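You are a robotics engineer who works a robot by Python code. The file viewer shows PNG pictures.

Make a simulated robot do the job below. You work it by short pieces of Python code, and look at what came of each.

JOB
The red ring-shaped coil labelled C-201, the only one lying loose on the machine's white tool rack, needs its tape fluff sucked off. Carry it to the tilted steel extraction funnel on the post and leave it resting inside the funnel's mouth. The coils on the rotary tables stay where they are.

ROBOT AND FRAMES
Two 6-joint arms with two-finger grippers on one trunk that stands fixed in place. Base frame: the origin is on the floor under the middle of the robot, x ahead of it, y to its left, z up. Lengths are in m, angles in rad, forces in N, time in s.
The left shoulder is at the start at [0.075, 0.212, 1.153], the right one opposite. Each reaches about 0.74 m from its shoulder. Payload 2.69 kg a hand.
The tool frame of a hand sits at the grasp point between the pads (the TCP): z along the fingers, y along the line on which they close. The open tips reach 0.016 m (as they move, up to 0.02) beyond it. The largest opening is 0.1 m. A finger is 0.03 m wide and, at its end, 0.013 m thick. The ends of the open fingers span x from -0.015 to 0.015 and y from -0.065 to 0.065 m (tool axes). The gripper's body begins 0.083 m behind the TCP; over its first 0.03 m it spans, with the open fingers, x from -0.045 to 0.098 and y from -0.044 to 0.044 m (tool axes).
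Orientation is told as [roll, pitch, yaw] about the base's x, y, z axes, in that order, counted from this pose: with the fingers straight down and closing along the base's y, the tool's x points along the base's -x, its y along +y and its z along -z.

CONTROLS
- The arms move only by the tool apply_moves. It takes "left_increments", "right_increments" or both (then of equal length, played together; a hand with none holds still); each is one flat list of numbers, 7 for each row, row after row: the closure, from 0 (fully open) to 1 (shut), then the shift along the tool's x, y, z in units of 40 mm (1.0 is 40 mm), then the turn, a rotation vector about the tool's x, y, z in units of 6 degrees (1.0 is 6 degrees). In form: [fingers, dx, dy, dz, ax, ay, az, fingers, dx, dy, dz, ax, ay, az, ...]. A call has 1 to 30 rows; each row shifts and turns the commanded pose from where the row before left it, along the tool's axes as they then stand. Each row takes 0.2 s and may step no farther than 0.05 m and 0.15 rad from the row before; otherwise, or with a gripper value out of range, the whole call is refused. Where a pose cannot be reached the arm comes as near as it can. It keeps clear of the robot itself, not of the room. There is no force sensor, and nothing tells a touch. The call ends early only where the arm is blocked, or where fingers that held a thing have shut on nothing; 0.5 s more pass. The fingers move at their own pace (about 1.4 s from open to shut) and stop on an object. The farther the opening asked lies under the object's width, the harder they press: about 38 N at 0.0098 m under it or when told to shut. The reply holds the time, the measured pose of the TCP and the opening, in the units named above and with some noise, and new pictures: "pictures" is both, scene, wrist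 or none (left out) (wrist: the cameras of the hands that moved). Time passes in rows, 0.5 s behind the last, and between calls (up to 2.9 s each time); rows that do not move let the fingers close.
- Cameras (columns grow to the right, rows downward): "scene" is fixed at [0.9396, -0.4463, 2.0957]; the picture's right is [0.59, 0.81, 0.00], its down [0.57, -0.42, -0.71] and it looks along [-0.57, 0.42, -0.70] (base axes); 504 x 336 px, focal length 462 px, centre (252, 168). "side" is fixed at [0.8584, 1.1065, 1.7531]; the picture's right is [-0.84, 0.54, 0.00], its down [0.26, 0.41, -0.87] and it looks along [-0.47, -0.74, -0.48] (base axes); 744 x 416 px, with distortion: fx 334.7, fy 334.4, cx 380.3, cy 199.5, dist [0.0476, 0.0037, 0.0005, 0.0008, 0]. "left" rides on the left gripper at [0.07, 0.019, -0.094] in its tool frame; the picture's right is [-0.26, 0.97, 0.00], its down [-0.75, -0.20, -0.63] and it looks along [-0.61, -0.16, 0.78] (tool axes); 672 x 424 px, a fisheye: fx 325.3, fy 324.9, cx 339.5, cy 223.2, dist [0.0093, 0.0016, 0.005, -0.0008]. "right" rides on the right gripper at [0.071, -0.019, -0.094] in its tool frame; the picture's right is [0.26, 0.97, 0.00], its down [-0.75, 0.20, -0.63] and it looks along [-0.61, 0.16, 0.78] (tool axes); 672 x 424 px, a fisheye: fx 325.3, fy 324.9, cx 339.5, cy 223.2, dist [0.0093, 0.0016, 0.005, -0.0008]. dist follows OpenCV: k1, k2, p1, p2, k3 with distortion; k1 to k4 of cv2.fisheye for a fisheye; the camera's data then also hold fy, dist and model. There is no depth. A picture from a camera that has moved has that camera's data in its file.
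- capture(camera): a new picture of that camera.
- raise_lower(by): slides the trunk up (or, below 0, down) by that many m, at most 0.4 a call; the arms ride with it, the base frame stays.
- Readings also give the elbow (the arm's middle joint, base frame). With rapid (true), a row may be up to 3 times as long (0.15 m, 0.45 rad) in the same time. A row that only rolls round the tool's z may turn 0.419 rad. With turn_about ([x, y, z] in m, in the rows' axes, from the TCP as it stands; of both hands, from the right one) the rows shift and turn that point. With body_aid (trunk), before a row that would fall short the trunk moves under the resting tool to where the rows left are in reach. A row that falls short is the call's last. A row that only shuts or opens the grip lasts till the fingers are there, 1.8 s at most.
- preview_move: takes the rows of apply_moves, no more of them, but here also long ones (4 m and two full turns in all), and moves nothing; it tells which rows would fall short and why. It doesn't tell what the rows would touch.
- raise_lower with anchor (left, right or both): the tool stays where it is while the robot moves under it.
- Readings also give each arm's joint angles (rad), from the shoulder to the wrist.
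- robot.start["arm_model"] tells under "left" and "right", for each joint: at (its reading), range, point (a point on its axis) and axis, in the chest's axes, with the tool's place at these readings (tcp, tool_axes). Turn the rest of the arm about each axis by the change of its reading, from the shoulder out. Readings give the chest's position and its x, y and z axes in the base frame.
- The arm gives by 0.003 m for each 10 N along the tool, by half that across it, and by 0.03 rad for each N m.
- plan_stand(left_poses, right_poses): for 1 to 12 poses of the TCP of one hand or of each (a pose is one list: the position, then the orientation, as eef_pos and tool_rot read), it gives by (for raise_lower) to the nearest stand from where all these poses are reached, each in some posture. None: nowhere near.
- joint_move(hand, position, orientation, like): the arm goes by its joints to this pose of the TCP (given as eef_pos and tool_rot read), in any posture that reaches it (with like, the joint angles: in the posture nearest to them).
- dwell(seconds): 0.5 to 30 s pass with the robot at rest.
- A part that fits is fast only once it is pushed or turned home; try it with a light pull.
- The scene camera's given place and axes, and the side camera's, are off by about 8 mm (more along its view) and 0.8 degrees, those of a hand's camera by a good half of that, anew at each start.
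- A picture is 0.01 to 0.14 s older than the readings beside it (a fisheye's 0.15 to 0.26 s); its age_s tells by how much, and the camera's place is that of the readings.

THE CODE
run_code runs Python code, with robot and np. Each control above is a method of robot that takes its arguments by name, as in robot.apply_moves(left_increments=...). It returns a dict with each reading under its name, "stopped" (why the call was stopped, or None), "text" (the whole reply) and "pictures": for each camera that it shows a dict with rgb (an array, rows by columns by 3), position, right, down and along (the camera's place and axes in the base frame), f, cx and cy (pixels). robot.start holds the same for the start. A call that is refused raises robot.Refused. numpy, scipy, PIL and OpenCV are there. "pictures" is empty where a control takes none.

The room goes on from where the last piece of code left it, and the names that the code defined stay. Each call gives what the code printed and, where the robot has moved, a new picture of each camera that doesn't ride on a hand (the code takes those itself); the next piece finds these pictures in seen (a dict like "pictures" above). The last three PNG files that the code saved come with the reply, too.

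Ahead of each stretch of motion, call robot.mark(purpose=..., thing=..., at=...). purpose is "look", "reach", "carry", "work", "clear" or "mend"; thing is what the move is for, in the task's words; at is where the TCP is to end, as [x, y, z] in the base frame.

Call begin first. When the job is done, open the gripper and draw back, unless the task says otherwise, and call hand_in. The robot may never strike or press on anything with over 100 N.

Request:
begin()

```text
The code runs in /workdir/runs/start0.
time_s: 0.0
left_eef_pos: [0.27, 0.2868, 1.2399]
left_tool_rot: [0.0, 0.003, 0.002]
left_grip_width: 0.1
left_joint angles: [0.281, 2.56, 0.0, 1.742, -0.552, 1.693, -2.964]
left_elbow: [0.0536, 0.3693, 1.3928]
right_eef_pos: [0.2784, -0.4321, 1.2402]
right_tool_rot: [-0.003, 0.0, 0.002]
right_grip_width: 0.0998
right_joint angles: [0.408, 2.381, 0.0, 1.723, 2.438, -1.847, 0.23]
right_elbow: [0.0462, -0.4086, 1.3613]
trunk travel left (down, up): [-0.71, 0.23]
chest position: [0.0, 0.0005, 1.1522]
chest axes: [[1.0, 0.0, -0.0001], [0.0, 1.0, 0.0], [0.0001, 0.0, 1.0]]
at 0 s; pictures: scene, side
```

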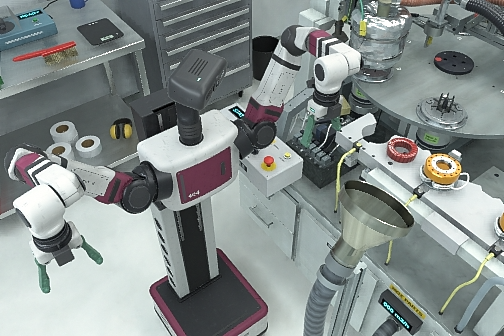

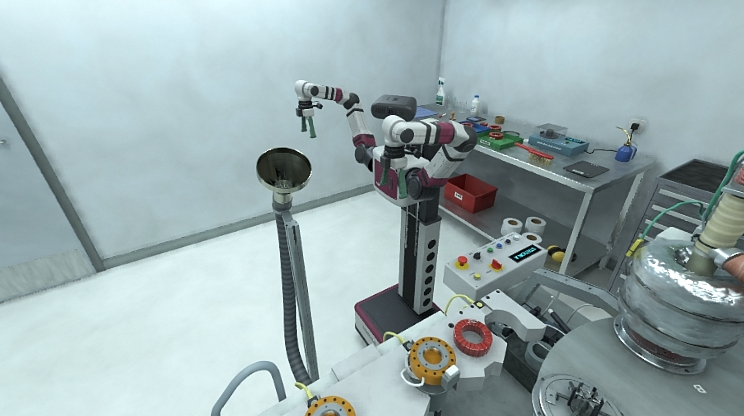

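```python
from PIL import Image
import cv2, json
print(robot.start.keys())
print(robot.start['arm_model'])
P={}
for c in ['scene','side','left','right']:
    r=robot.capture(camera=c)
    p=r['pictures'][c]; P[c]=p
    print(c,{k:v for k,v in p.items() if k!='rgb'})
def crop(p,box,s,name):
    im=Image.fromarray(p['rgb']).crop(box)
    im=im.resize((im.width*s,im.height*s),Image.BICUBIC); im.save(name)
crop(P['scene'],(300,100,504,290),5,'a.png')
crop(P['side'],(380,280,560,416),6,'b.png')
Image.fromarray(P['left']['rgb']).resize((1344,848),Image.BICUBIC).save('c.png')
```

```text
dict_keys(['stopped', 'text', 'time_s', 'left_eef_pos', 'left_tool_rot', 'left_grip_width', 'left_joint angles', 'left_elbow', 'right_eef_pos', 'right_tool_rot', 'right_grip_width', 'right_joint angles', 'right_elbow', 'trunk travel left (down, up)', 'chest position', 'chest axes', 'pictures', 'arm_model'])
{'left': {'at': [0.28065, 2.55987, 0.0, 1.74254, -0.55222, 1.69314, -2.96357], 'range': [[-1.15192, 2.96706], [-0.40143, 2.56563], [0.0, 0.0], [0.03491, 2.51327], [-2.86234, 2.86234], [-2.00713, 2.00713], [-3.00197, 3.00197]], 'point': [[0.0699, 0.1481, 0.0001], [0.0752, 0.2121, 0.0008], [0.06, 0.2601, 0.0708], [0.051, 0.37, 0.2415], [0.1243, 0.3715, 0.274], [0.2705, 0.2874, 0.2936], [0.2705, 0.2874, 0.2386]], 'axis': [[0.0, -0.9554, -0.2955], [0.9608, -0.0819, 0.2647], [0.0, 0.0, 0.0], [0.2139, 0.8265, -0.5207], [-0.9768, 0.1758, -0.1222], [0.1771, 0.9842, -0.0001], [-0.0002, 0.0001, 1.0]], 'slides': [False, False, False, False, False, False, False], 'tcp': [0.2706, 0.2873, 0.0886], 'tool_axes': [[-1.0, 0.0, -0.0002], [0.0, 1.0, -0.0001], [0.0002, -0.0001, -1.0]]}, 'right': {'at': [0.40911, 2.38045, 0.0, 1.72194, 2.43875, -1.84708, 0.23108], 'range': [[-1.15192, 2.96706], [-0.40143, 2.56563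], [0.0, 0.0], [0.03491, 2.51327], [-2.86234, 2.86234], [-2.00713, 2.00713], [-3.00197, 3.00197]], 'point': [[0.0699, -0.148, 0.0001], [0.0775, -0.2117, 0.0016], [0.0607, -0.2723, 0.0607], [0.0469, -0.4103, 0.2093], [0.1159, -0.4122, 0.25], [0.2789, -0.4321, 0.2937], [0.2789, -0.4322, 0.2387]], 'axis': [[0.0, -0.9553, 0.2956], [-0.9175, -0.1176, -0.3801], [0.0, 0.0, 0.0], [-0.3473, 0.7028, 0.6209], [0.9362, 0.2219, 0.2725], [0.2302, -0.9731, 0.0014], [0.0001, -0.0015, -1.0]], 'slides': [False, False, False, False, False, False, False], 'tcp': [0.2789, -0.4324, 0.0887], 'tool_axes': [[-1.0, -0.0012, -0.0001], [-0.0012, 1.0, -0.0015], [0.0001, -0.0015, -1.0]]}}
scene {'position': array([ 0.9396, -0.4463,  2.0957]), 'right': array([0.5928, 0.8054, 0.    ]), 'down': array([ 0.5675, -0.4177, -0.7095]), 'along': array([-0.5714,  0.4206, -0.7047]), 'f': 461.6, 'cx': 252.0, 'cy': 168.0, 'age_s': 0.025}
side {'position': array([0.8584, 1.1065, 1.7531]), 'right': array([-0.8423,  0.539 ,  0.    ]), 'down': array([ 0.2611,  0.408 , -0.8748]), 'along': array([-0.4716, -0.7369, -0.4844]), 'f': 334.7, 'cx': 380.3, 'cy': 199.5, 'fy': 334.4, 'dist': array([0.0476, 0.0037, 0.0005, 0.0008, 0.    ]), 'model': 'radial', 'age_s': 0.032}
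left {'position': array([0.2002, 0.305 , 1.3361]), 'right': array([2.579e-01, 9.662e-01, 3.000e-04]), 'down': array([ 0.75  , -0.2005,  0.6303]), 'along': array([ 0.609 , -0.1623, -0.7763]), 'f': 325.3, 'cx': 339.5, 'cy': 223.2, 'fy': 324.9, 'dist': array([ 0.0093,  0.0016,  0.005 , -0.0008]), 'model': 'fisheye', 'age_s': 0.207}
right {'position': array([ 0.2089, -0.4508,  1.3354]), 'right': array([-0.2587,  0.966 , -0.0012]), 'down': array([0.7515, 0.202 , 0.6281]), 'along': array([ 0.607 ,  0.1616, -0.7782]), 'f': 325.3, 'cx': 339.5, 'cy': 223.2, 'fy': 324.9, 'dist': array([ 0.0093,  0.0016,  0.005 , -0.0008]), 'model': 'fisheye', 'age_s': 0.187}
at 0 s; pictures: a.png, b.png, c.png
```

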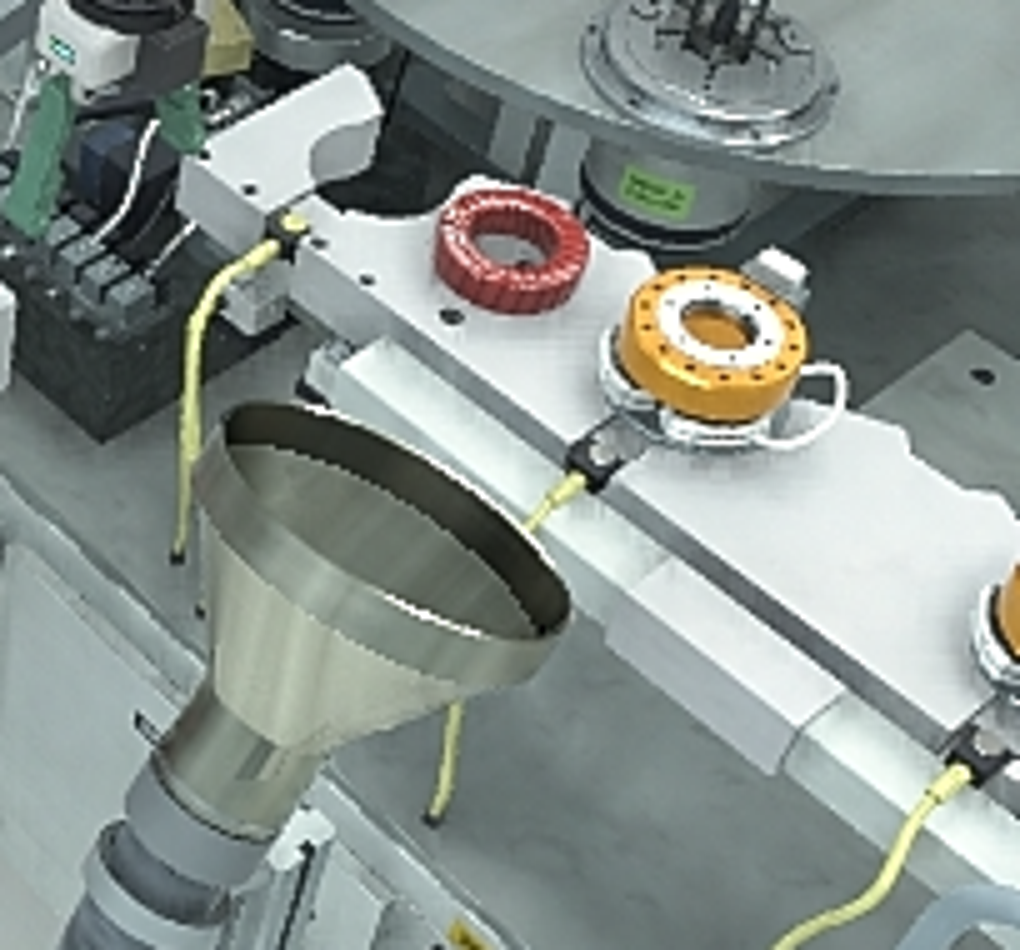

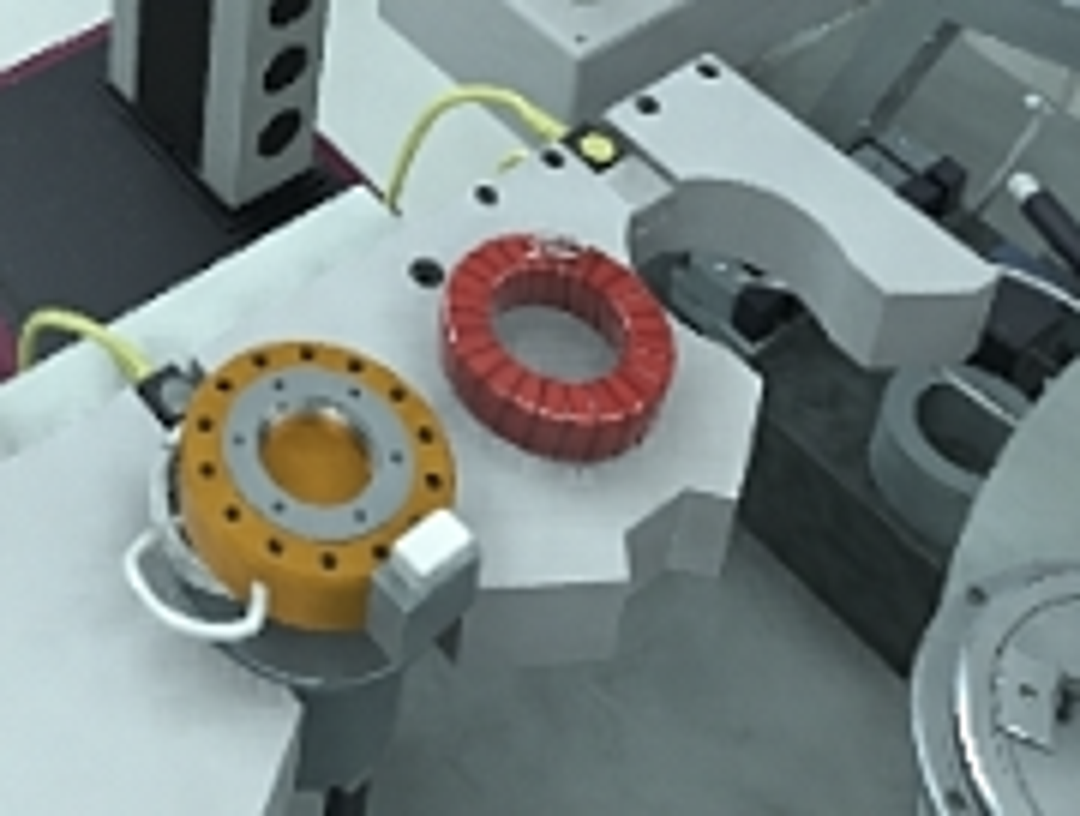

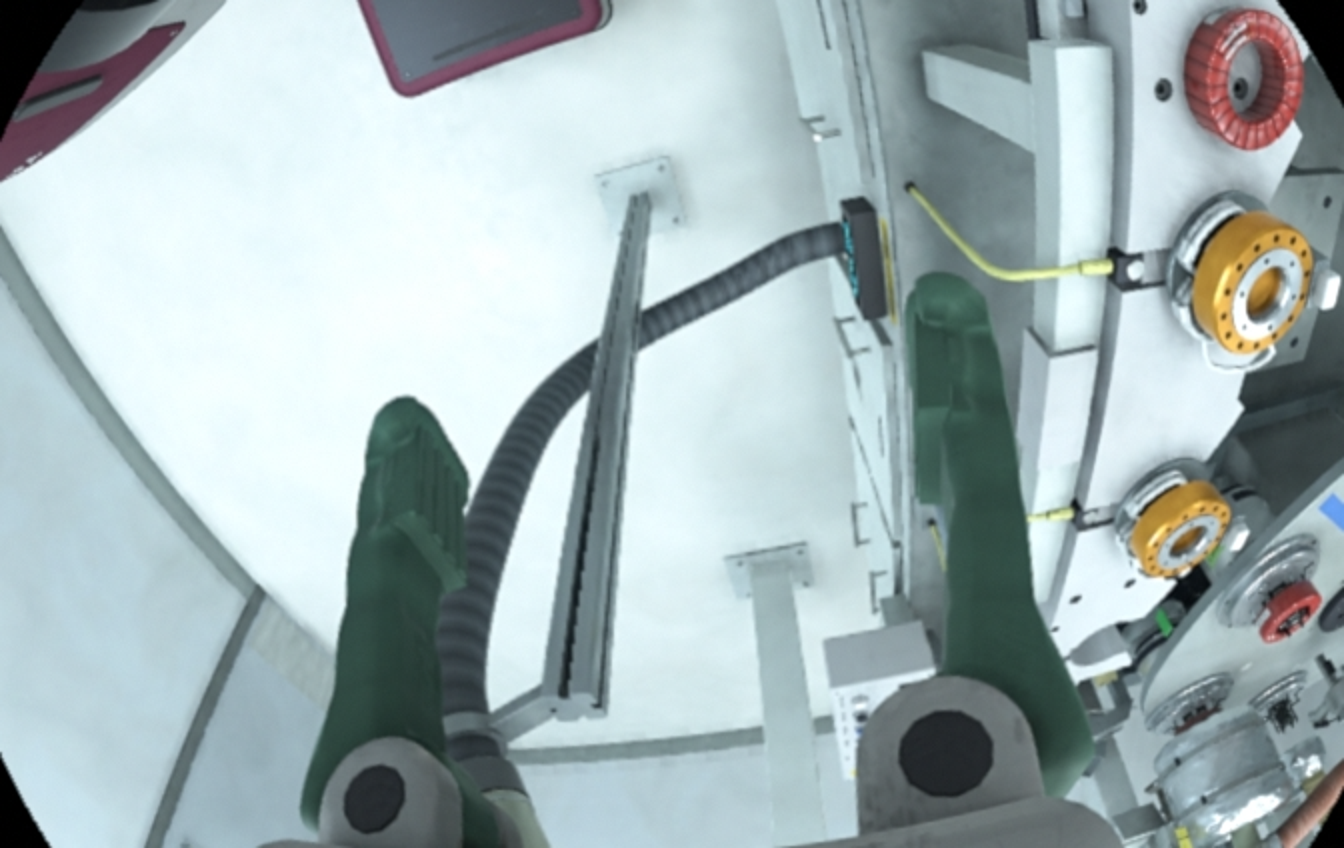

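```python
crop(P['side'],(235,130,335,240),9,'a.png')
crop(P['left'],(560,0,672,110),8,'b.png')
Image.fromarray(P['right']['rgb']).resize((1344,848),Image.BICUBIC).save('c.png')
```

```text
at 0 s; pictures: a.png, b.png, c.png
```

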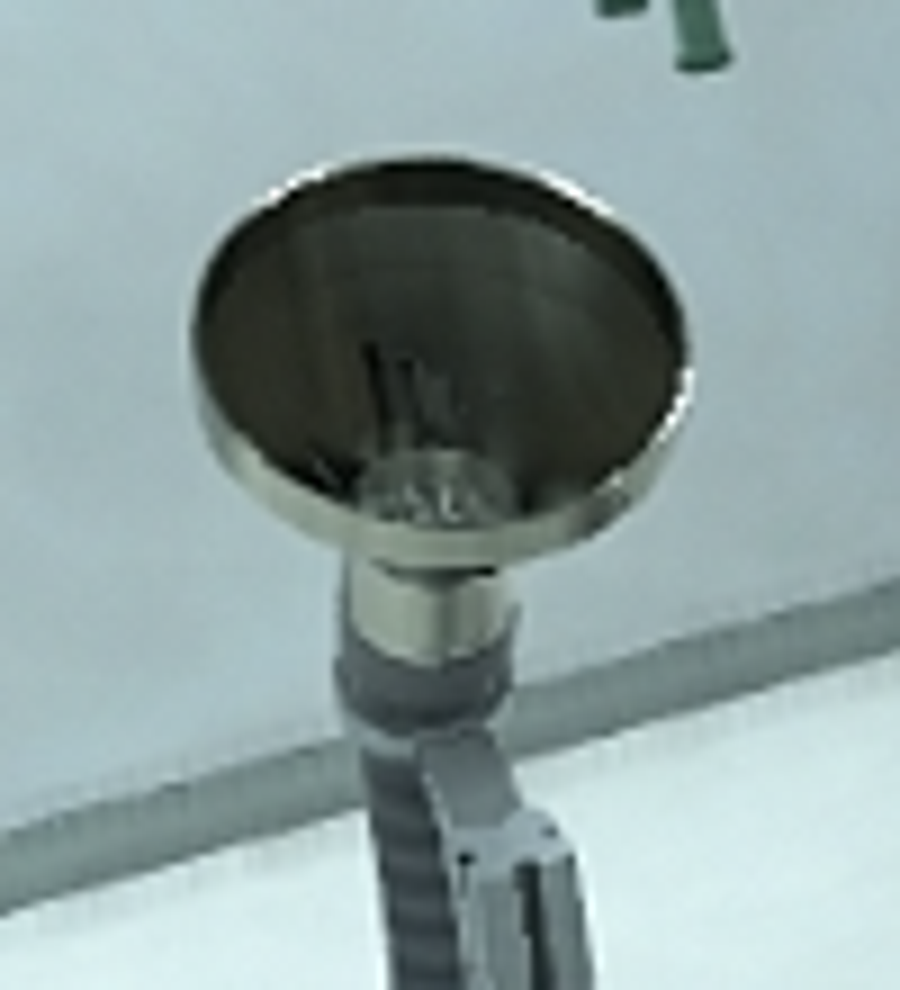

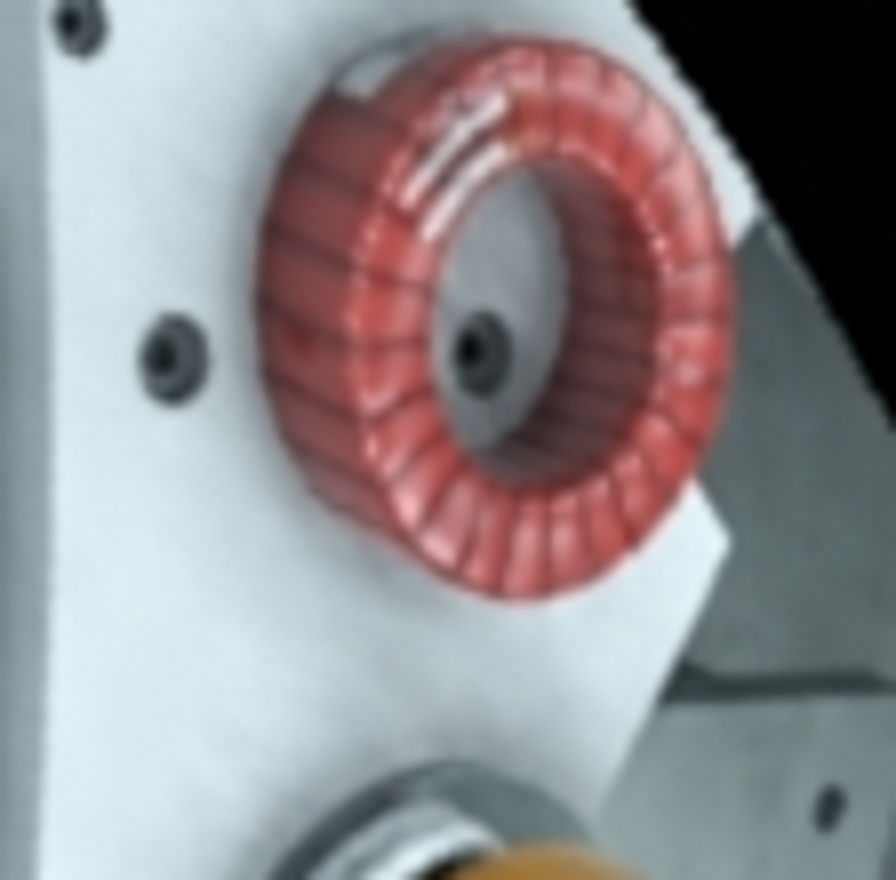

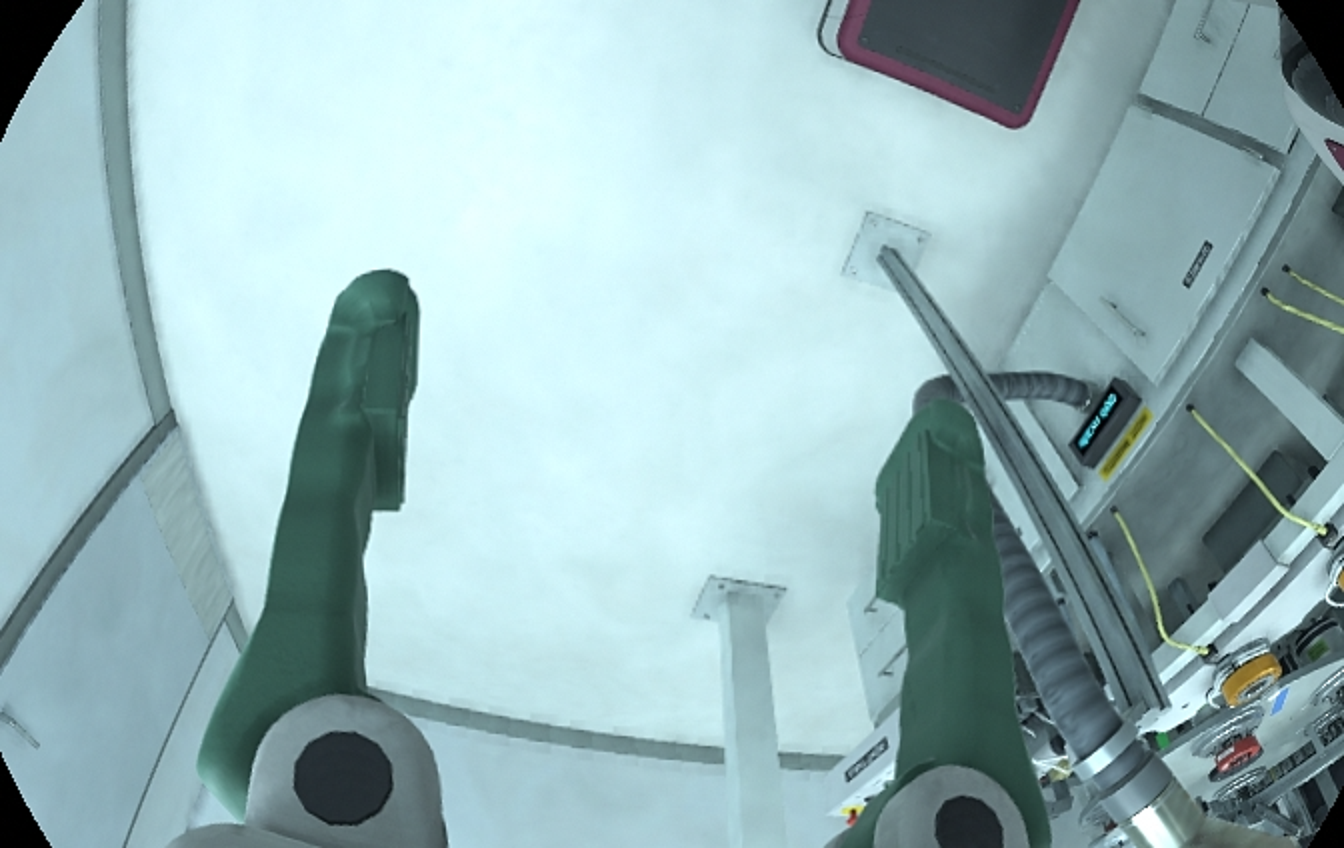

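```python
from scipy.optimize import least_squares
from scipy.spatial.transform import Rotation as Rot
def camR(p): return np.stack([p['right'],p['down'],p['along']],1)
def K(p): return np.array([[p['f'],0,p['cx']],[0,p.get('fy',p['f']),p['cy']],[0,0,1.]])
def ray(p,uv):
    uv=np.array(uv,float).reshape(-1,1,2)
    m=p.get('model')
    if m=='fisheye':
        x=(uv[:,0,0]-p['cx'])/p['f']; y=(uv[:,0,1]-p['cy'])/p['fy']
        td=np.hypot(x,y); t=td.copy(); k=p['dist']
        for i in range(20): t=td/(1+k[0]*t**2+k[1]*t**4+k[2]*t**6+k[3]*t**8)
        d=np.stack([np.sin(t)*x/td,np.sin(t)*y/td,np.cos(t)],1)
    else:
        n=cv2.undistortPoints(uv,K(p),np.array(p['dist']) if m else None)[:,0]
        d=np.c_[n,np.ones(len(n))]
    d=d@camR(p).T
    return d/np.linalg.norm(d,axis=1,keepdims=True)
def proj(p,X):
    X=np.array(X,float).reshape(-1,3)
    c=(X-p['position'])@camR(p)
    m=p.get('model')
    if m=='fisheye':
        r=np.hypot(c[:,0],c[:,1]); t=np.arctan2(r,c[:,2]); k=p['dist']
        td=t*(1+k[0]*t**2+k[1]*t**4+k[2]*t**6+k[3]*t**8)
        return np.stack([p['cx']+p['f']*td*c[:,0]/r,p['cy']+p['fy']*td*c[:,1]/r],1)
    return cv2.projectPoints(c,np.zeros(3),np.zeros(3),K(p),np.array(p['dist']) if m else None)[0][:,0]
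def tri(obs):
    A=np.zeros((3,3));b=np.zeros(3)
    for p,uv in obs:
        d=ray(p,uv)[0];M=np.eye(3)-np.outer(d,d);A+=M;b+=M@p['position']
    X=np.linalg.solve(A,b)
    return X,[np.round(proj(p,X)[0]-uv,1) for p,uv in obs]
np.set_printoptions(precision=4,suppress=True)
def S(x,y): return np.array([300+x/5-.5,100+y/5-.5])
def D(x,y): return np.array([380+x/6-.5,280+y/6-.5])
def L8(x,y): return np.array([560+x/8-.5,y/8-.5])
def L2(x,y): return np.array([x/2-.5,y/2-.5])
def F(x,y): return np.array([235+x/9-.5,130+y/9-.5])
print('bolt',tri([(P['scene'],S(452,316)),(P['side'],D(426,272)),(P['left'],L8(174,360))]))
print('bolt2',tri([(P['scene'],S(367,280)),(P['side'],D(486,194)),(P['left'],L8(80,22))]))
print('coil top',tri([(P['scene'],S(513,236)),(P['side'],D(560,324)),(P['left'],L8(545,320))]))
print('orange top',tri([(P['scene'],S(718,322)),(P['side'],D(316,452)),(P['left'],L2(1268,288))]))
print('sensor',tri([(P['scene'],S(598,455)),(P['side'],D(176,394)),(P['left'],L2(1135,270))]))
rimS=[S(*a) for a in [(222,425),(240,405),(280,401),(330,410),(400,440),(470,485),(530,540),(565,590),(570,615),(550,636),(500,640),(450,626),(390,600),(320,555),(260,495),(230,455)]]
rimD=[F(*a) for a in [(195,335),(215,260),(280,195),(350,163),(420,155),(500,168),(580,200),(650,260),(688,340),(682,400),(620,475),(540,517),(440,530),(350,510),(270,465),(215,400)]]
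def basis(n):
    n=n/np.linalg.norm(n); a=np.cross(n,[1,0,0]);a/=np.linalg.norm(a);return a,np.cross(n,a),n
def circ(c,n,r,N=360):
    a,b,n=basis(np.array(n,float));t=np.linspace(0,2*np.pi,N)
    return c+r*(np.outer(np.cos(t),a)+np.outer(np.sin(t),b))
def cres(p,pts,c,n,r):
    q=proj(p,circ(c,n,r,1500))
    return np.array([cv2.pointPolygonTest(q.astype(np.float32),(float(u[0]),float(u[1])),True) for u in pts])
def f(x):
    n=np.array([x[3],x[4],1.])
    return np.r_[cres(P['scene'],rimS,x[:3],n,x[5]),cres(P['side'],rimD,x[:3],n,x[5])]
c0=tri([(P['scene'],S(396,520)),(P['side'],F(440,342))]);print(c0)
s=least_squares(f,np.r_[c0[0],0,.5,.09],diff_step=None,x_scale=[.01,.01,.01,.1,.1,.01],jac='3-point',method='trf') 
def lsq(f,x0,h):
    h=np.array(h,float)
    def J(x): return np.stack([(f(x+np.eye(len(x))[i]*h[i])-f(x-np.eye(len(x))[i]*h[i]))/(2*h[i]) for i in range(len(x))],1)
    return least_squares(f,np.array(x0,float),jac=J,x_scale=h)
s=lsq(f,np.r_[c0[0],0,.5,.09],[3e-4,3e-4,3e-4,3e-3,3e-3,3e-4])
n=np.array([s.x[3],s.x[4],1]);n/=np.linalg.norm(n)
print(s.x,n,np.degrees(np.arccos(n[2])),np.round(s.fun,1))
fc,fn,fr=s.x[:3],n,s.x[5]
```

```text
bolt (array([0.2953, 0.63  , 0.9455]), [array([-0.7,  5.5]), array([ 2.7, -3.1]), array([8.4, 1.5])])
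bolt2 (array([0.2349, 0.6094, 0.9464]), [array([-0.4,  5.4]), array([ 2.5, -3.2]), array([8.4, 0.5])])
coil top (array([0.282 , 0.7005, 0.9716]), [array([-0.8,  6. ]), array([ 2.6, -3. ]), array([9.4, 1.1])])
orange top (array([0.4378, 0.7108, 1.0027]), [array([-1.4,  6.3]), array([ 4.2, -2.6]), array([8. , 4.3])])
sensor (array([0.4389, 0.6161, 0.9383]), [array([-0.5,  5.3]), array([ 3. , -2.9]), array([6.9, 2. ])])
(array([0.5898, 0.1515, 1.3462]), [array([2.5, 3.9]), array([ 2.6, -1.9])])
[0.5867 0.1553 1.3485 0.0167 0.5564 0.0822] [0.0146 0.4862 0.8737] 29.103931830355787 [-3.5 -3.3 -2.2 -1.9 -1.4 -0.7  0.3  1.4  2.7  4.   2.   1.3  0.5 -0.1
 -0.  -1.7 -2.3 -1.2  0.1  0.6  1.4  2.6  3.5  4.3  3.8  2.6  1.  -0.6
 -1.9 -2.2 -2.5 -2.5]
at 0 s; pictures: none, as the robot has not moved
```

```python
from PIL import ImageDraw
def toolR(rpy):
    return Rot.from_euler('xyz',rpy).as_matrix()@np.diag([-1,1,-1.])
def view(p,box,s,pts=[],curves=[],name=None):
    im=Image.fromarray(p['rgb']).crop(box)
    im=im.resize((int(im.width*s),int(im.height*s)),Image.BICUBIC); d=ImageDraw.Draw(im)
    T=lambda X:(proj(p,X)+.5-np.array(box[:2]))*s
    if len(pts):
        for u in T(pts): d.ellipse([u[0]-3,u[1]-3,u[0]+3,u[1]+3],outline=(255,0,255),width=2)
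    for i,c in enumerate(curves):
        d.line([tuple(u) for u in T(c)],fill=[(0,255,0),(0,255,255),(255,255,0),(255,0,255)][i%4],width=1)
    if name: im.save(name)
    return im
def hcat(ims,name):
    W=sum(i.width for i in ims);H=max(i.height for i in ims);o=Image.new('RGB',(W,H));x=0
    for i in ims:o.paste(i,(x,0));x+=i.width
    o.save(name)
def avg(c,n=8):
    ps=[robot.capture(camera=c)['pictures'][c] for i in range(n)]
    p=dict(ps[0]);p['rgb']=np.mean([q['rgb'].astype(float) for q in ps],0).round().astype(np.uint8)
    p['position']=np.mean([q['position'] for q in ps],0)
    R=Rot.from_matrix([camR(q) for q in ps]).mean().as_matrix()
    p['right'],p['down'],p['along']=R.T
    return p
for c in P: P[c]=avg(c)
st=robot.start
tips={}
for h in ['left','right']:
    R=toolR(st[h+'_tool_rot']);t=np.array(st[h+'_eef_pos'])
    tips[h]=[t+R@np.array([0,y,.016]) for y in (-.0565,.0565)]
print(tips)
hcat([view(P['scene'],(20,210,120,300),8,tips['right']),view(P['scene'],(285,70,365,160),8,tips['left'])],'a.png')
hcat([view(P['side'],(280,75,340,145),11,tips['right']),view(P['side'],(365,130,425,210),10,tips['left'])],'b.png')
view(P['side'],(230,180,560,416),4,name='c.png')
```

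```text
{'left': [array([0.2701, 0.2303, 1.2239]), array([0.2698, 0.3433, 1.2239])], 'right': [array([ 0.2785, -0.4886,  1.2244]), array([ 0.2783, -0.3756,  1.224 ])]}
at 0 s; pictures: a.png, b.png, c.png
```

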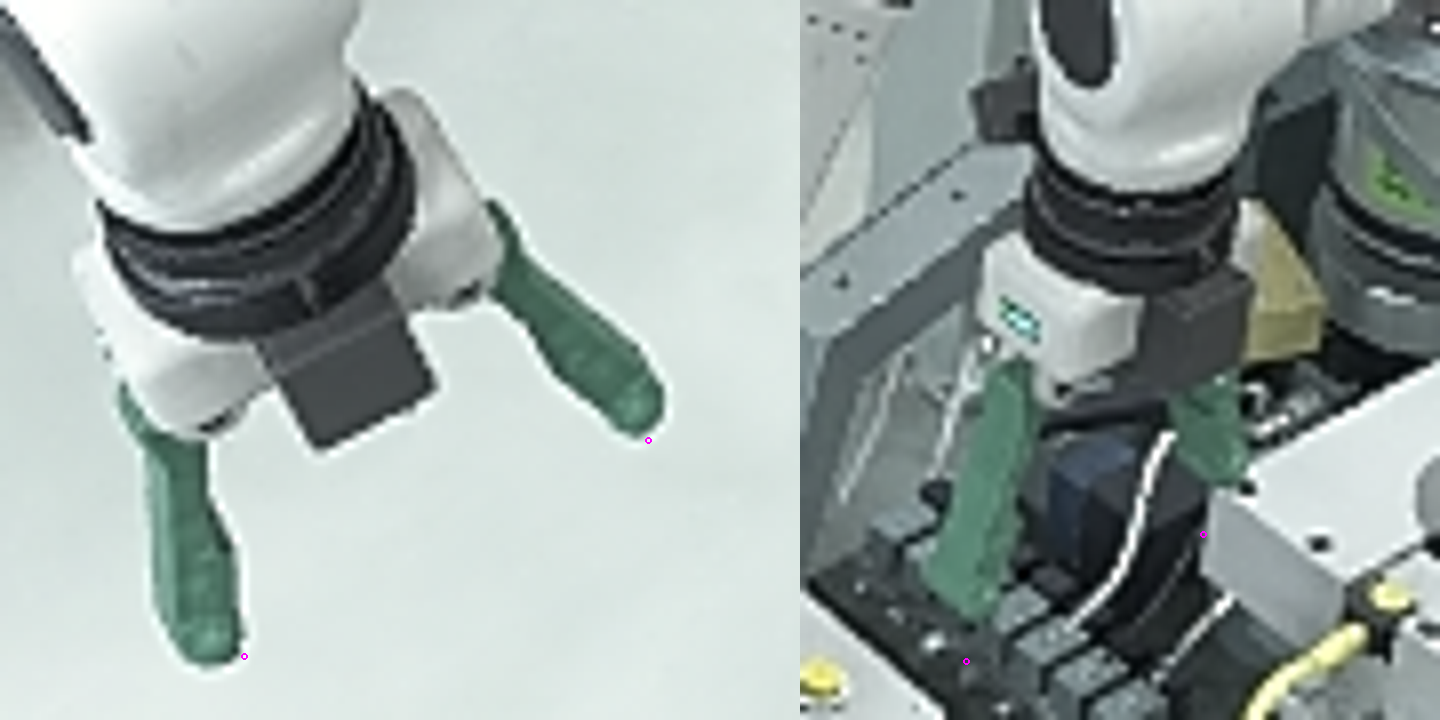

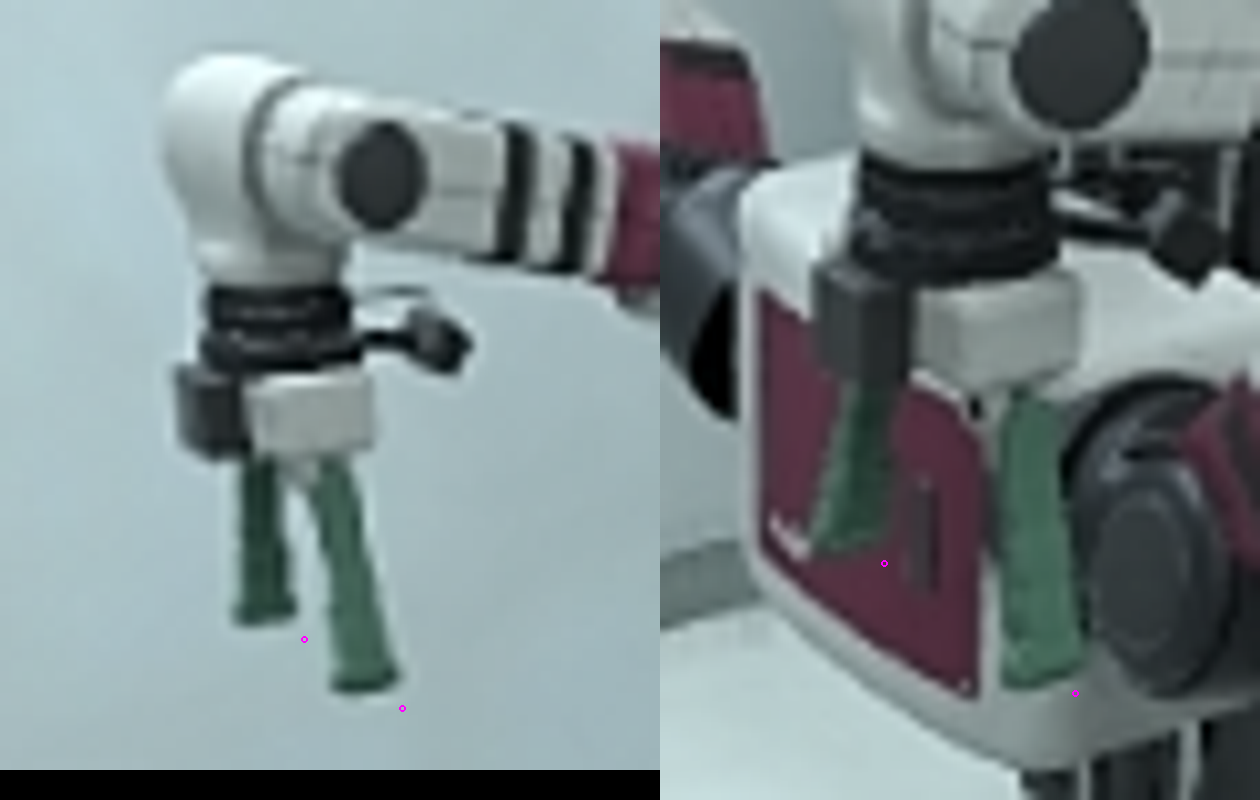

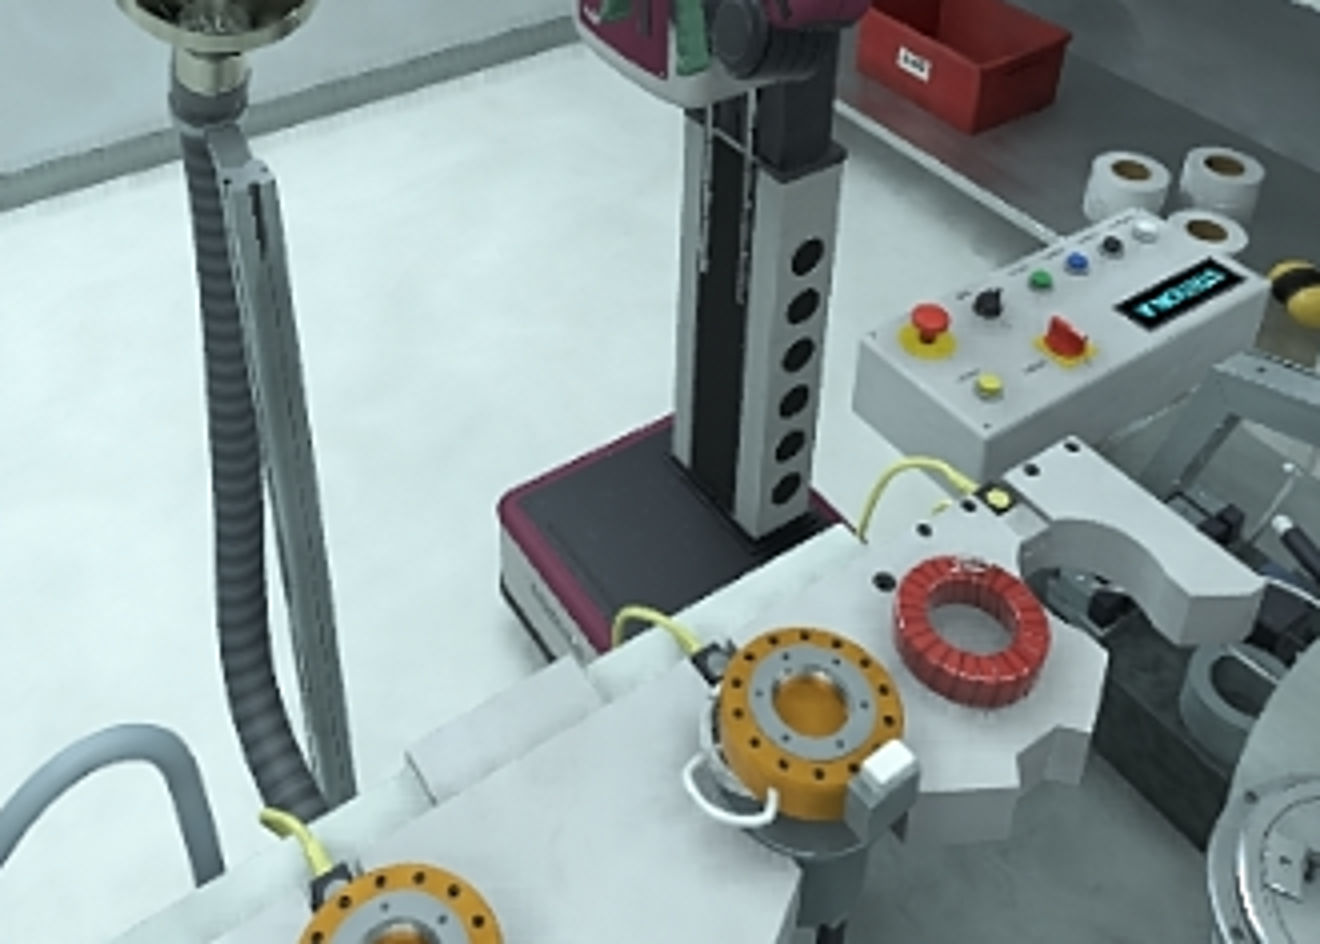

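```python
view(P['scene'],(0,0,504,336),3,name='a.png')
view(P['side'],(0,0,744,416),2,name='b.png')
view(P['left'],(0,0,672,424),2,tips['left'],name='c.png')
```

```text
at 0 s; pictures: a.png, b.png, c.png
```

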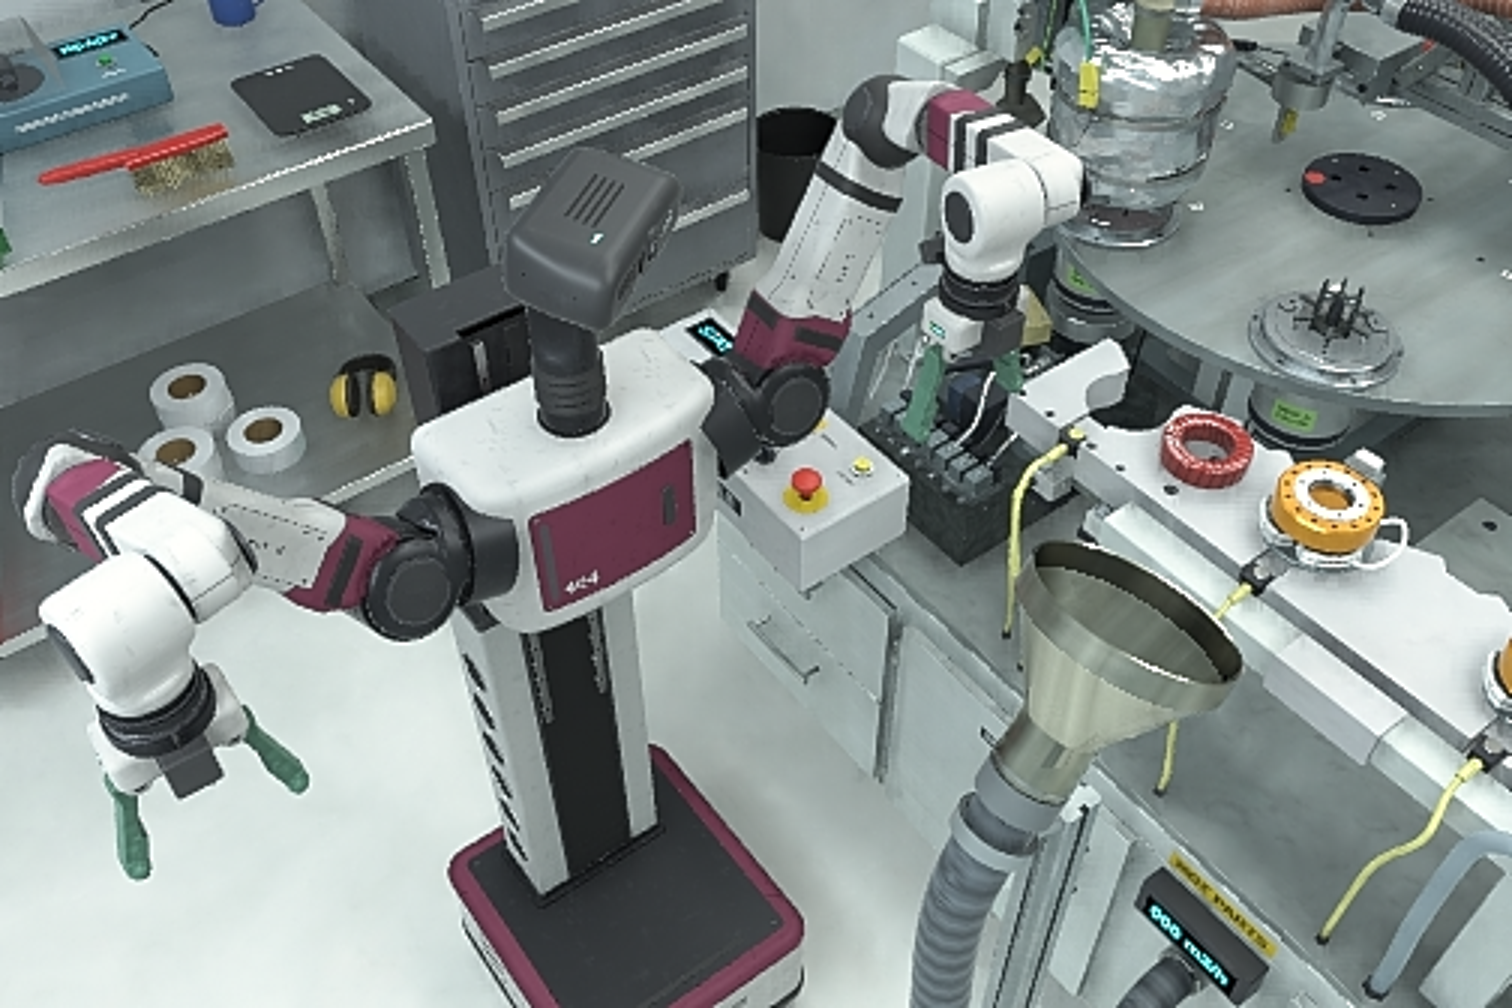

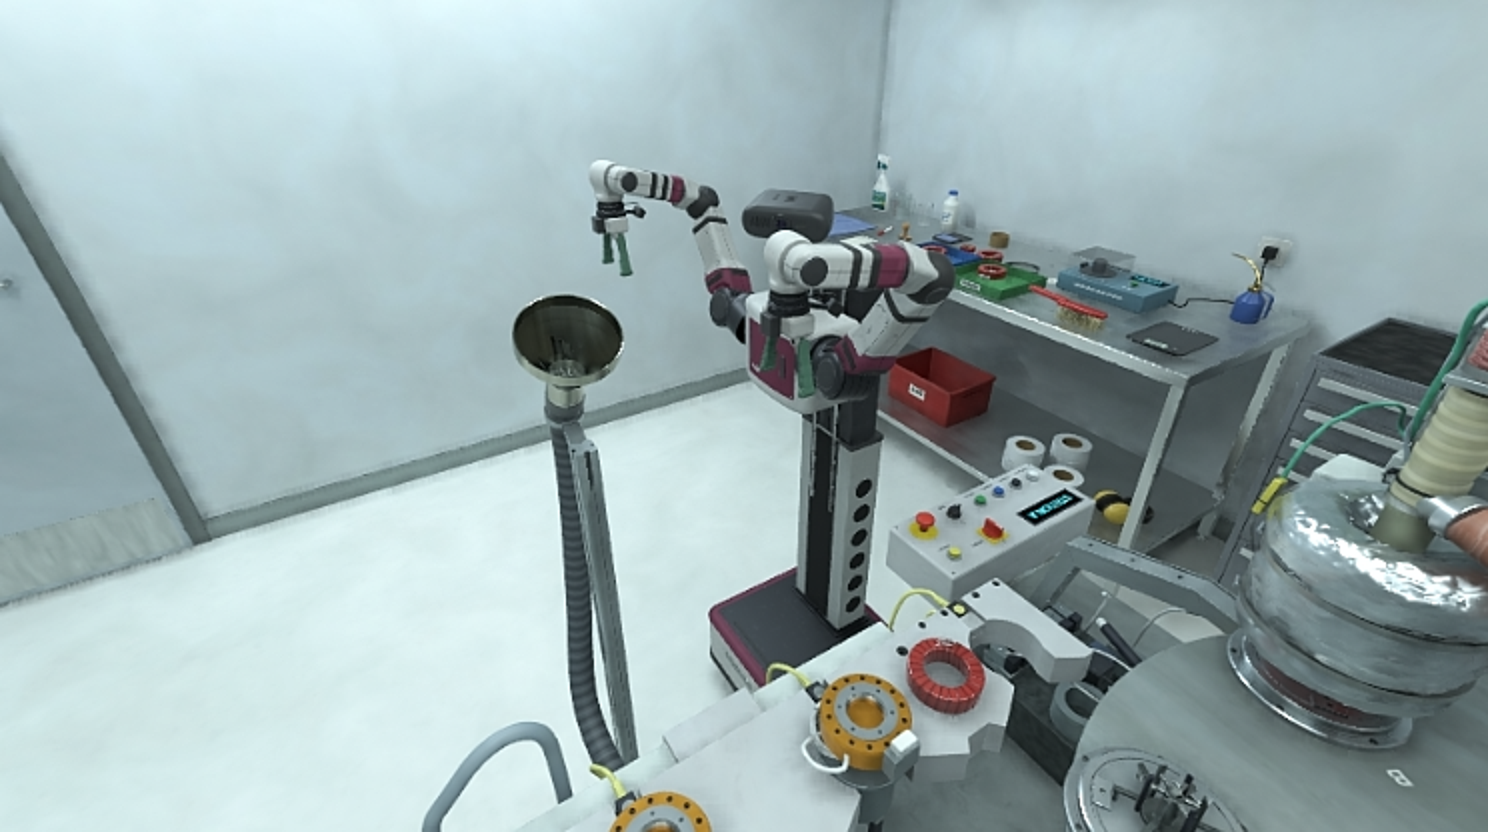

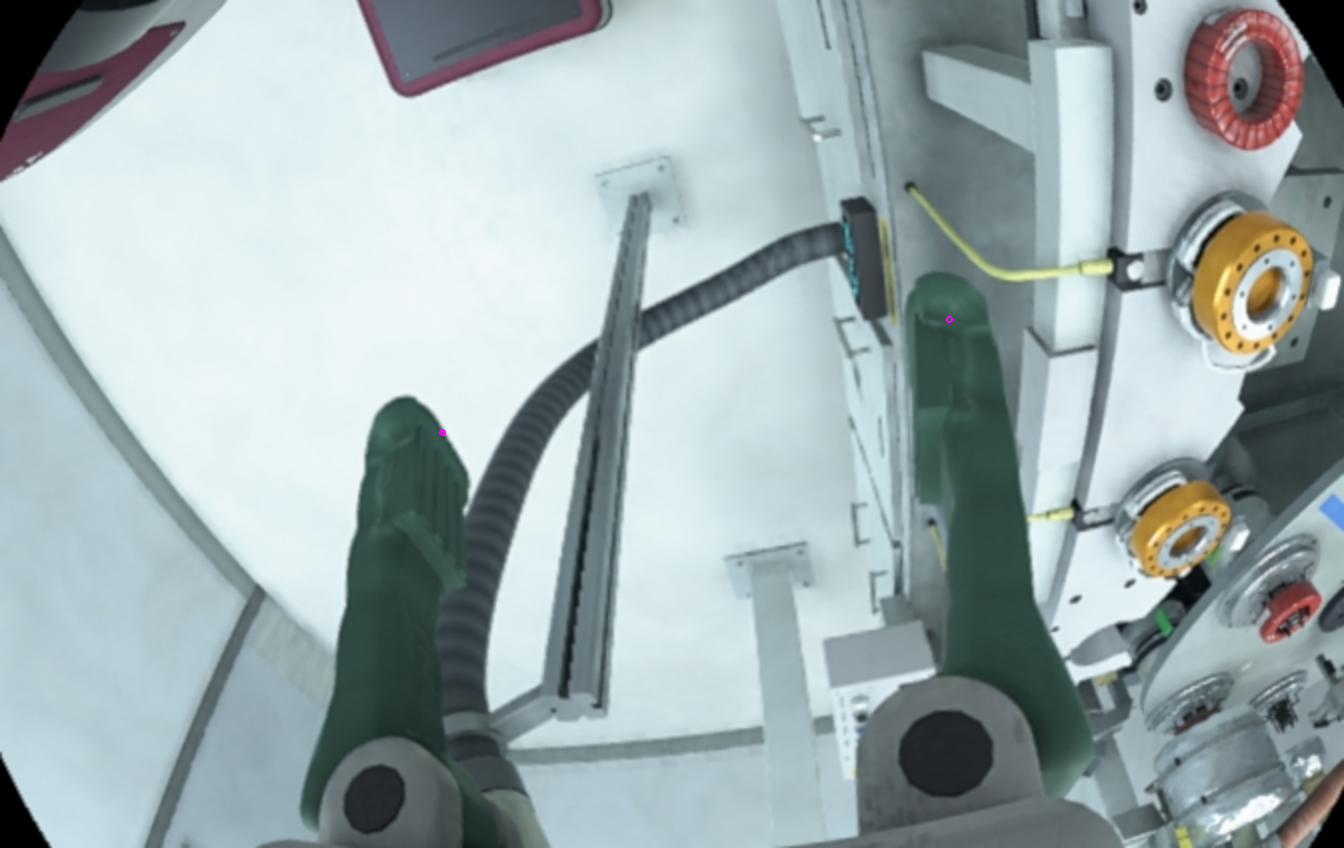

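```python
def U(x,y,s,ox=0,oy=0): return np.array([ox+x/s-.5,oy+y/s-.5])
S3=lambda x,y:U(x,y,3); D4=lambda x,y:U(x,y,4,230,180); D2=L2
pts={
'bolt':{'scene':S(452,316),'side':D(426,272),'left':L8(174,360)},
'bolt2':{'scene':S(367,280),'side':D(486,194),'left':L8(80,22)},
'bolt3':{'scene':S(319,244),'side':D(552,159)},
'bolt4':{'scene':S(250,189),'side':D(647,104)},
'sensor2':{'scene':S(598,455),'side':D(176,394),'left':L2(1135,270)},
'orange':{'scene':S(718,322),'side':D(316,452),'left':L2(1268,288)},
'estop':{'scene':S3(805,481),'side':D4(930,319)},
'ybtn':{'scene':S3(862,465),'side':D4(989,383)},
'sens1':{'scene':S(292,222),'side':D(596,147)},
'cab2':{'scene':S(434,821),'left':L2(909,186),'right':L2(1191,408)},
'cab3':{'scene':S3(1323,940),'left':L2(931,523),'right':L2(1114,510)},
'roll1':{'scene':S3(187,386),'side':D4(1222,164)},
'roll2':{'scene':S3(176,452),'side':D4(1130,170)},
'roll3':{'scene':S3(263,430),'side':D4(1207,231)},
'brush':{'scene':S3(42,178),'side':D2(1032,288)},
'pl1':{'left':L2(604,184),'right':L2(871,219)},
'pl2':{'left':L2(661,167),'right':L2(921,239)},
'q1':{'left':L2(734,563),'right':L2(716,581)},
'q2':{'left':L2(801,550),'right':L2(778,590)},
'bs1':{'left':L2(408,76),'right':L2(863,39)},
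'bs2':{'scene':S3(772,923),'right':L2(1016,108)},
'posttop':{'side':D4(246,174),'left':L2(578,712),'right':L2(1146,712)},
}
known=[('scene',tips['right'][0],U(203,622,8,20,210),1.5),('scene',tips['right'][1],U(622,400,8,20,210),1.5),
('scene',tips['left'][0],U(158,597,8,285,70),1.5),('scene',tips['left'][1],U(405,467,8,285,70),2),
('side',tips['right'][0],U(265,618,11,280,75),.7),('side',tips['right'][1],U(365,686,11,280,75),.7),
('side',tips['left'][0],U(188,545,10,365,130),.7),('side',tips['left'][1],U(380,676,10,365,130),.7),
('left',tips['left'][0],L2(425,440),6),('left',tips['left'][1],L2(932,322),6)]
names=list(P)
def adj(p,x):
    q=dict(p);R0=camR(p);R=R0@Rot.from_rotvec(x[3:]).as_matrix()
    q['position']=p['position']+R0@x[:3];q['right'],q['down'],q['along']=R.T;return q
X0=np.array([tri([(P[c],u) for c,u in o.items()])[0] for o in pts.values()])
sig={'scene':[.006,.006,.012,.01,.01,.01],'side':[.006,.006,.012,.01,.01,.01],'left':[.003,.003,.005,.007,.007,.007],'right':[.003,.003,.005,.007,.007,.007]}
def fba(x):
    Q={c:adj(P[c],x[6*i:6*i+6]) for i,c in enumerate(names)}
    r=[x[6*i:6*i+6]/sig[c] for i,c in enumerate(names)]
    X=x[30:].reshape(-1,3)
    for Xi,(k,o) in zip(X,pts.items()):
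        for c,u in o.items(): r.append((proj(Q[c],Xi)[0]-u)/(2 if k=='posttop' else .6))
    for c,Xi,u,s_ in known: r.append((proj(Q[c],Xi)[0]-u)/s_)
    y=x[24:30];n=np.array([y[3],y[4],1.])
    r+= [cres(Q['scene'],rimS,y[:3],n,y[5])/.6,cres(Q['side'],rimD,y[:3],n,y[5])/.6]
    return np.concatenate(r)
x0=np.r_[np.zeros(24),s.x,X0.ravel()]
sb=lsq(fba,x0,np.full(len(x0),3e-4))
print(sb.cost,len(sb.fun)-len(x0))
corr={c:sb.x[6*i:6*i+6] for i,c in enumerate(names)};print(corr)
Q={c:adj(P[c],corr[c]) for c in P}
for (k,o),Xi in zip(pts.items(),sb.x[30:].reshape(-1,3)): print(k,Xi,[np.round(proj(Q[c],Xi)[0]-u,1) for c,u in o.items()])
for c,Xi,u,s_ in known: print(c,np.round(proj(Q[c],Xi)[0]-u,1))
y=sb.x[24:30];fc=y[:3];fn=np.array([y[3],y[4],1]);fn/=np.linalg.norm(fn);fr=y[5]
print(fc,fn,fr,np.degrees(np.arccos(fn[2])),np.round(sb.fun[-32:]*.6,1))
print('coil top',tri([(Q['scene'],S(513,236)),(Q['side'],D(560,324)),(Q['left'],L8(545,320))]))
```

```text
2233.8734542373845 82
{'scene': array([-0.0013,  0.0033,  0.0383, -0.014 ,  0.0062, -0.0081]), 'side': array([ 0.006 , -0.005 ,  0.03  , -0.0062,  0.0015,  0.0032]), 'left': array([ 0.0078, -0.0119,  0.0029, -0.0079, -0.0143,  0.0285]), 'right': array([-0.0226,  0.0163, -0.0517,  0.0048,  0.0019,  0.0647])}
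bolt [0.2998 0.6223 0.9407] [array([-0.9,  1.9]), array([-0.6, -0.2]), array([ 1.1, -0.3])]
bolt2 [0.241  0.6036 0.942 ] [array([-0.2,  1.4]), array([-0.5, -0.3]), array([ 0.6, -0.4])]
bolt3 [0.1938 0.6066 0.9427] [array([0.3, 0.6]), array([ 0.4, -0.4])]
bolt4 [0.1238 0.6071 0.9439] [array([0.3, 0.6]), array([ 0.4, -0.4])]
sensor2 [0.4399 0.6069 0.9342] [array([-1.4,  2.1]), array([-0.6, -0.3]), array([ 1.5, -0.2])]
orange [0.4386 0.698  0.9969] [array([-2.3,  3.5]), array([-0.3,  0.1]), array([2.2, 0.2])]
estop [-0.0316  0.3541  0.8514] [array([0.1, 0.3]), array([ 0.2, -0.2])]
ybtn [-0.0253  0.4421  0.835 ] [array([0.1, 0.2]), array([ 0.1, -0.1])]
sens1 [0.1645 0.6106 0.9389] [array([0.3, 0.8]), array([ 0.5, -0.5])]
cab2 [0.4656 0.5063 0.66  ] [array([-1.7, -3.7]), array([3.3, 7.9]), array([ -1.6, -11.3])]
cab3 [0.7413 0.4282 0.8068] [array([ 7. , -2.7]), array([-11. , -17.6]), array([ 2.5, 23.3])]
roll1 [-1.3322 -0.1066  0.3315] [array([-0. , -0.2]), array([-0.1,  0.2])]
roll2 [-1.1704 -0.1877  0.3287] [array([-0.1, -0.3]), array([-0.3,  0.4])]
roll3 [-1.194  -0.0257  0.2776] [array([-0. , -0.2]), array([-0.1,  0.2])]
brush [-1.0764 -0.2299  0.964 ] [array([-0. , -0.1]), array([-0.1,  0.2])]
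pl1 [0.5133 0.0734 0.0601] [array([0.5, 1.4]), array([ 0.4, -1.6])]
pl2 [0.5135 0.1934 0.0824] [array([0.8, 2.6]), array([ 0.8, -3. ])]
q1 [1.7557 0.0369 0.0152] [array([0.7, 2.6]), array([ 0.1, -2.8])]
q2 [1.757  0.2513 0.0224] [array([0.8, 3. ]), array([ 0.1, -3.4])]
bs1 [ 0.1594 -0.1273  0.2619] [array([-0.2, -0.4]), array([-0.1,  0.4])]
bs2 [0.1844 0.1605 0.2955] [array([ 1.4, -3.6]), array([-3.5,  0.5])]
posttop [0.5972 0.1208 1.1249] [array([-6. , -0.1]), array([ 1.8, 14.3]), array([ -0.7, -23.2])]
scene [-6.  -0.5]
scene [-5.4 -0.6]
scene [0.5 0.3]
scene [0.2 0.5]
side [ 0.2 -0.2]
side [ 0.1 -0.1]
side [1.5 0.9]
side [1.9 1.2]
left [-3.9 24. ]
left [-1.3 20.2]
[0.5795 0.1506 1.3359] [0.0045 0.4779 0.8784] 0.07908699611649207 28.552893879982022 [-0.4  0.1  0.3 -0.1 -0.2 -0.   0.2 -0.2 -0.5  0.1 -0.2 -0.1 -0.3 -0.2
  0.6  0.1  0.4  0.3 -0.  -0.6 -0.5  0.   0.2  0.4  0.1 -0.1  0.3 -0.2
 -0.4 -0.   0.4  0.6]
coil top (array([0.2872, 0.6921, 0.9697]), [array([-0.4,  1.7]), array([-0.6, -0.5]), array([ 4.3, -1.5])])
at 0 s; pictures: none, as the robot has not moved
```

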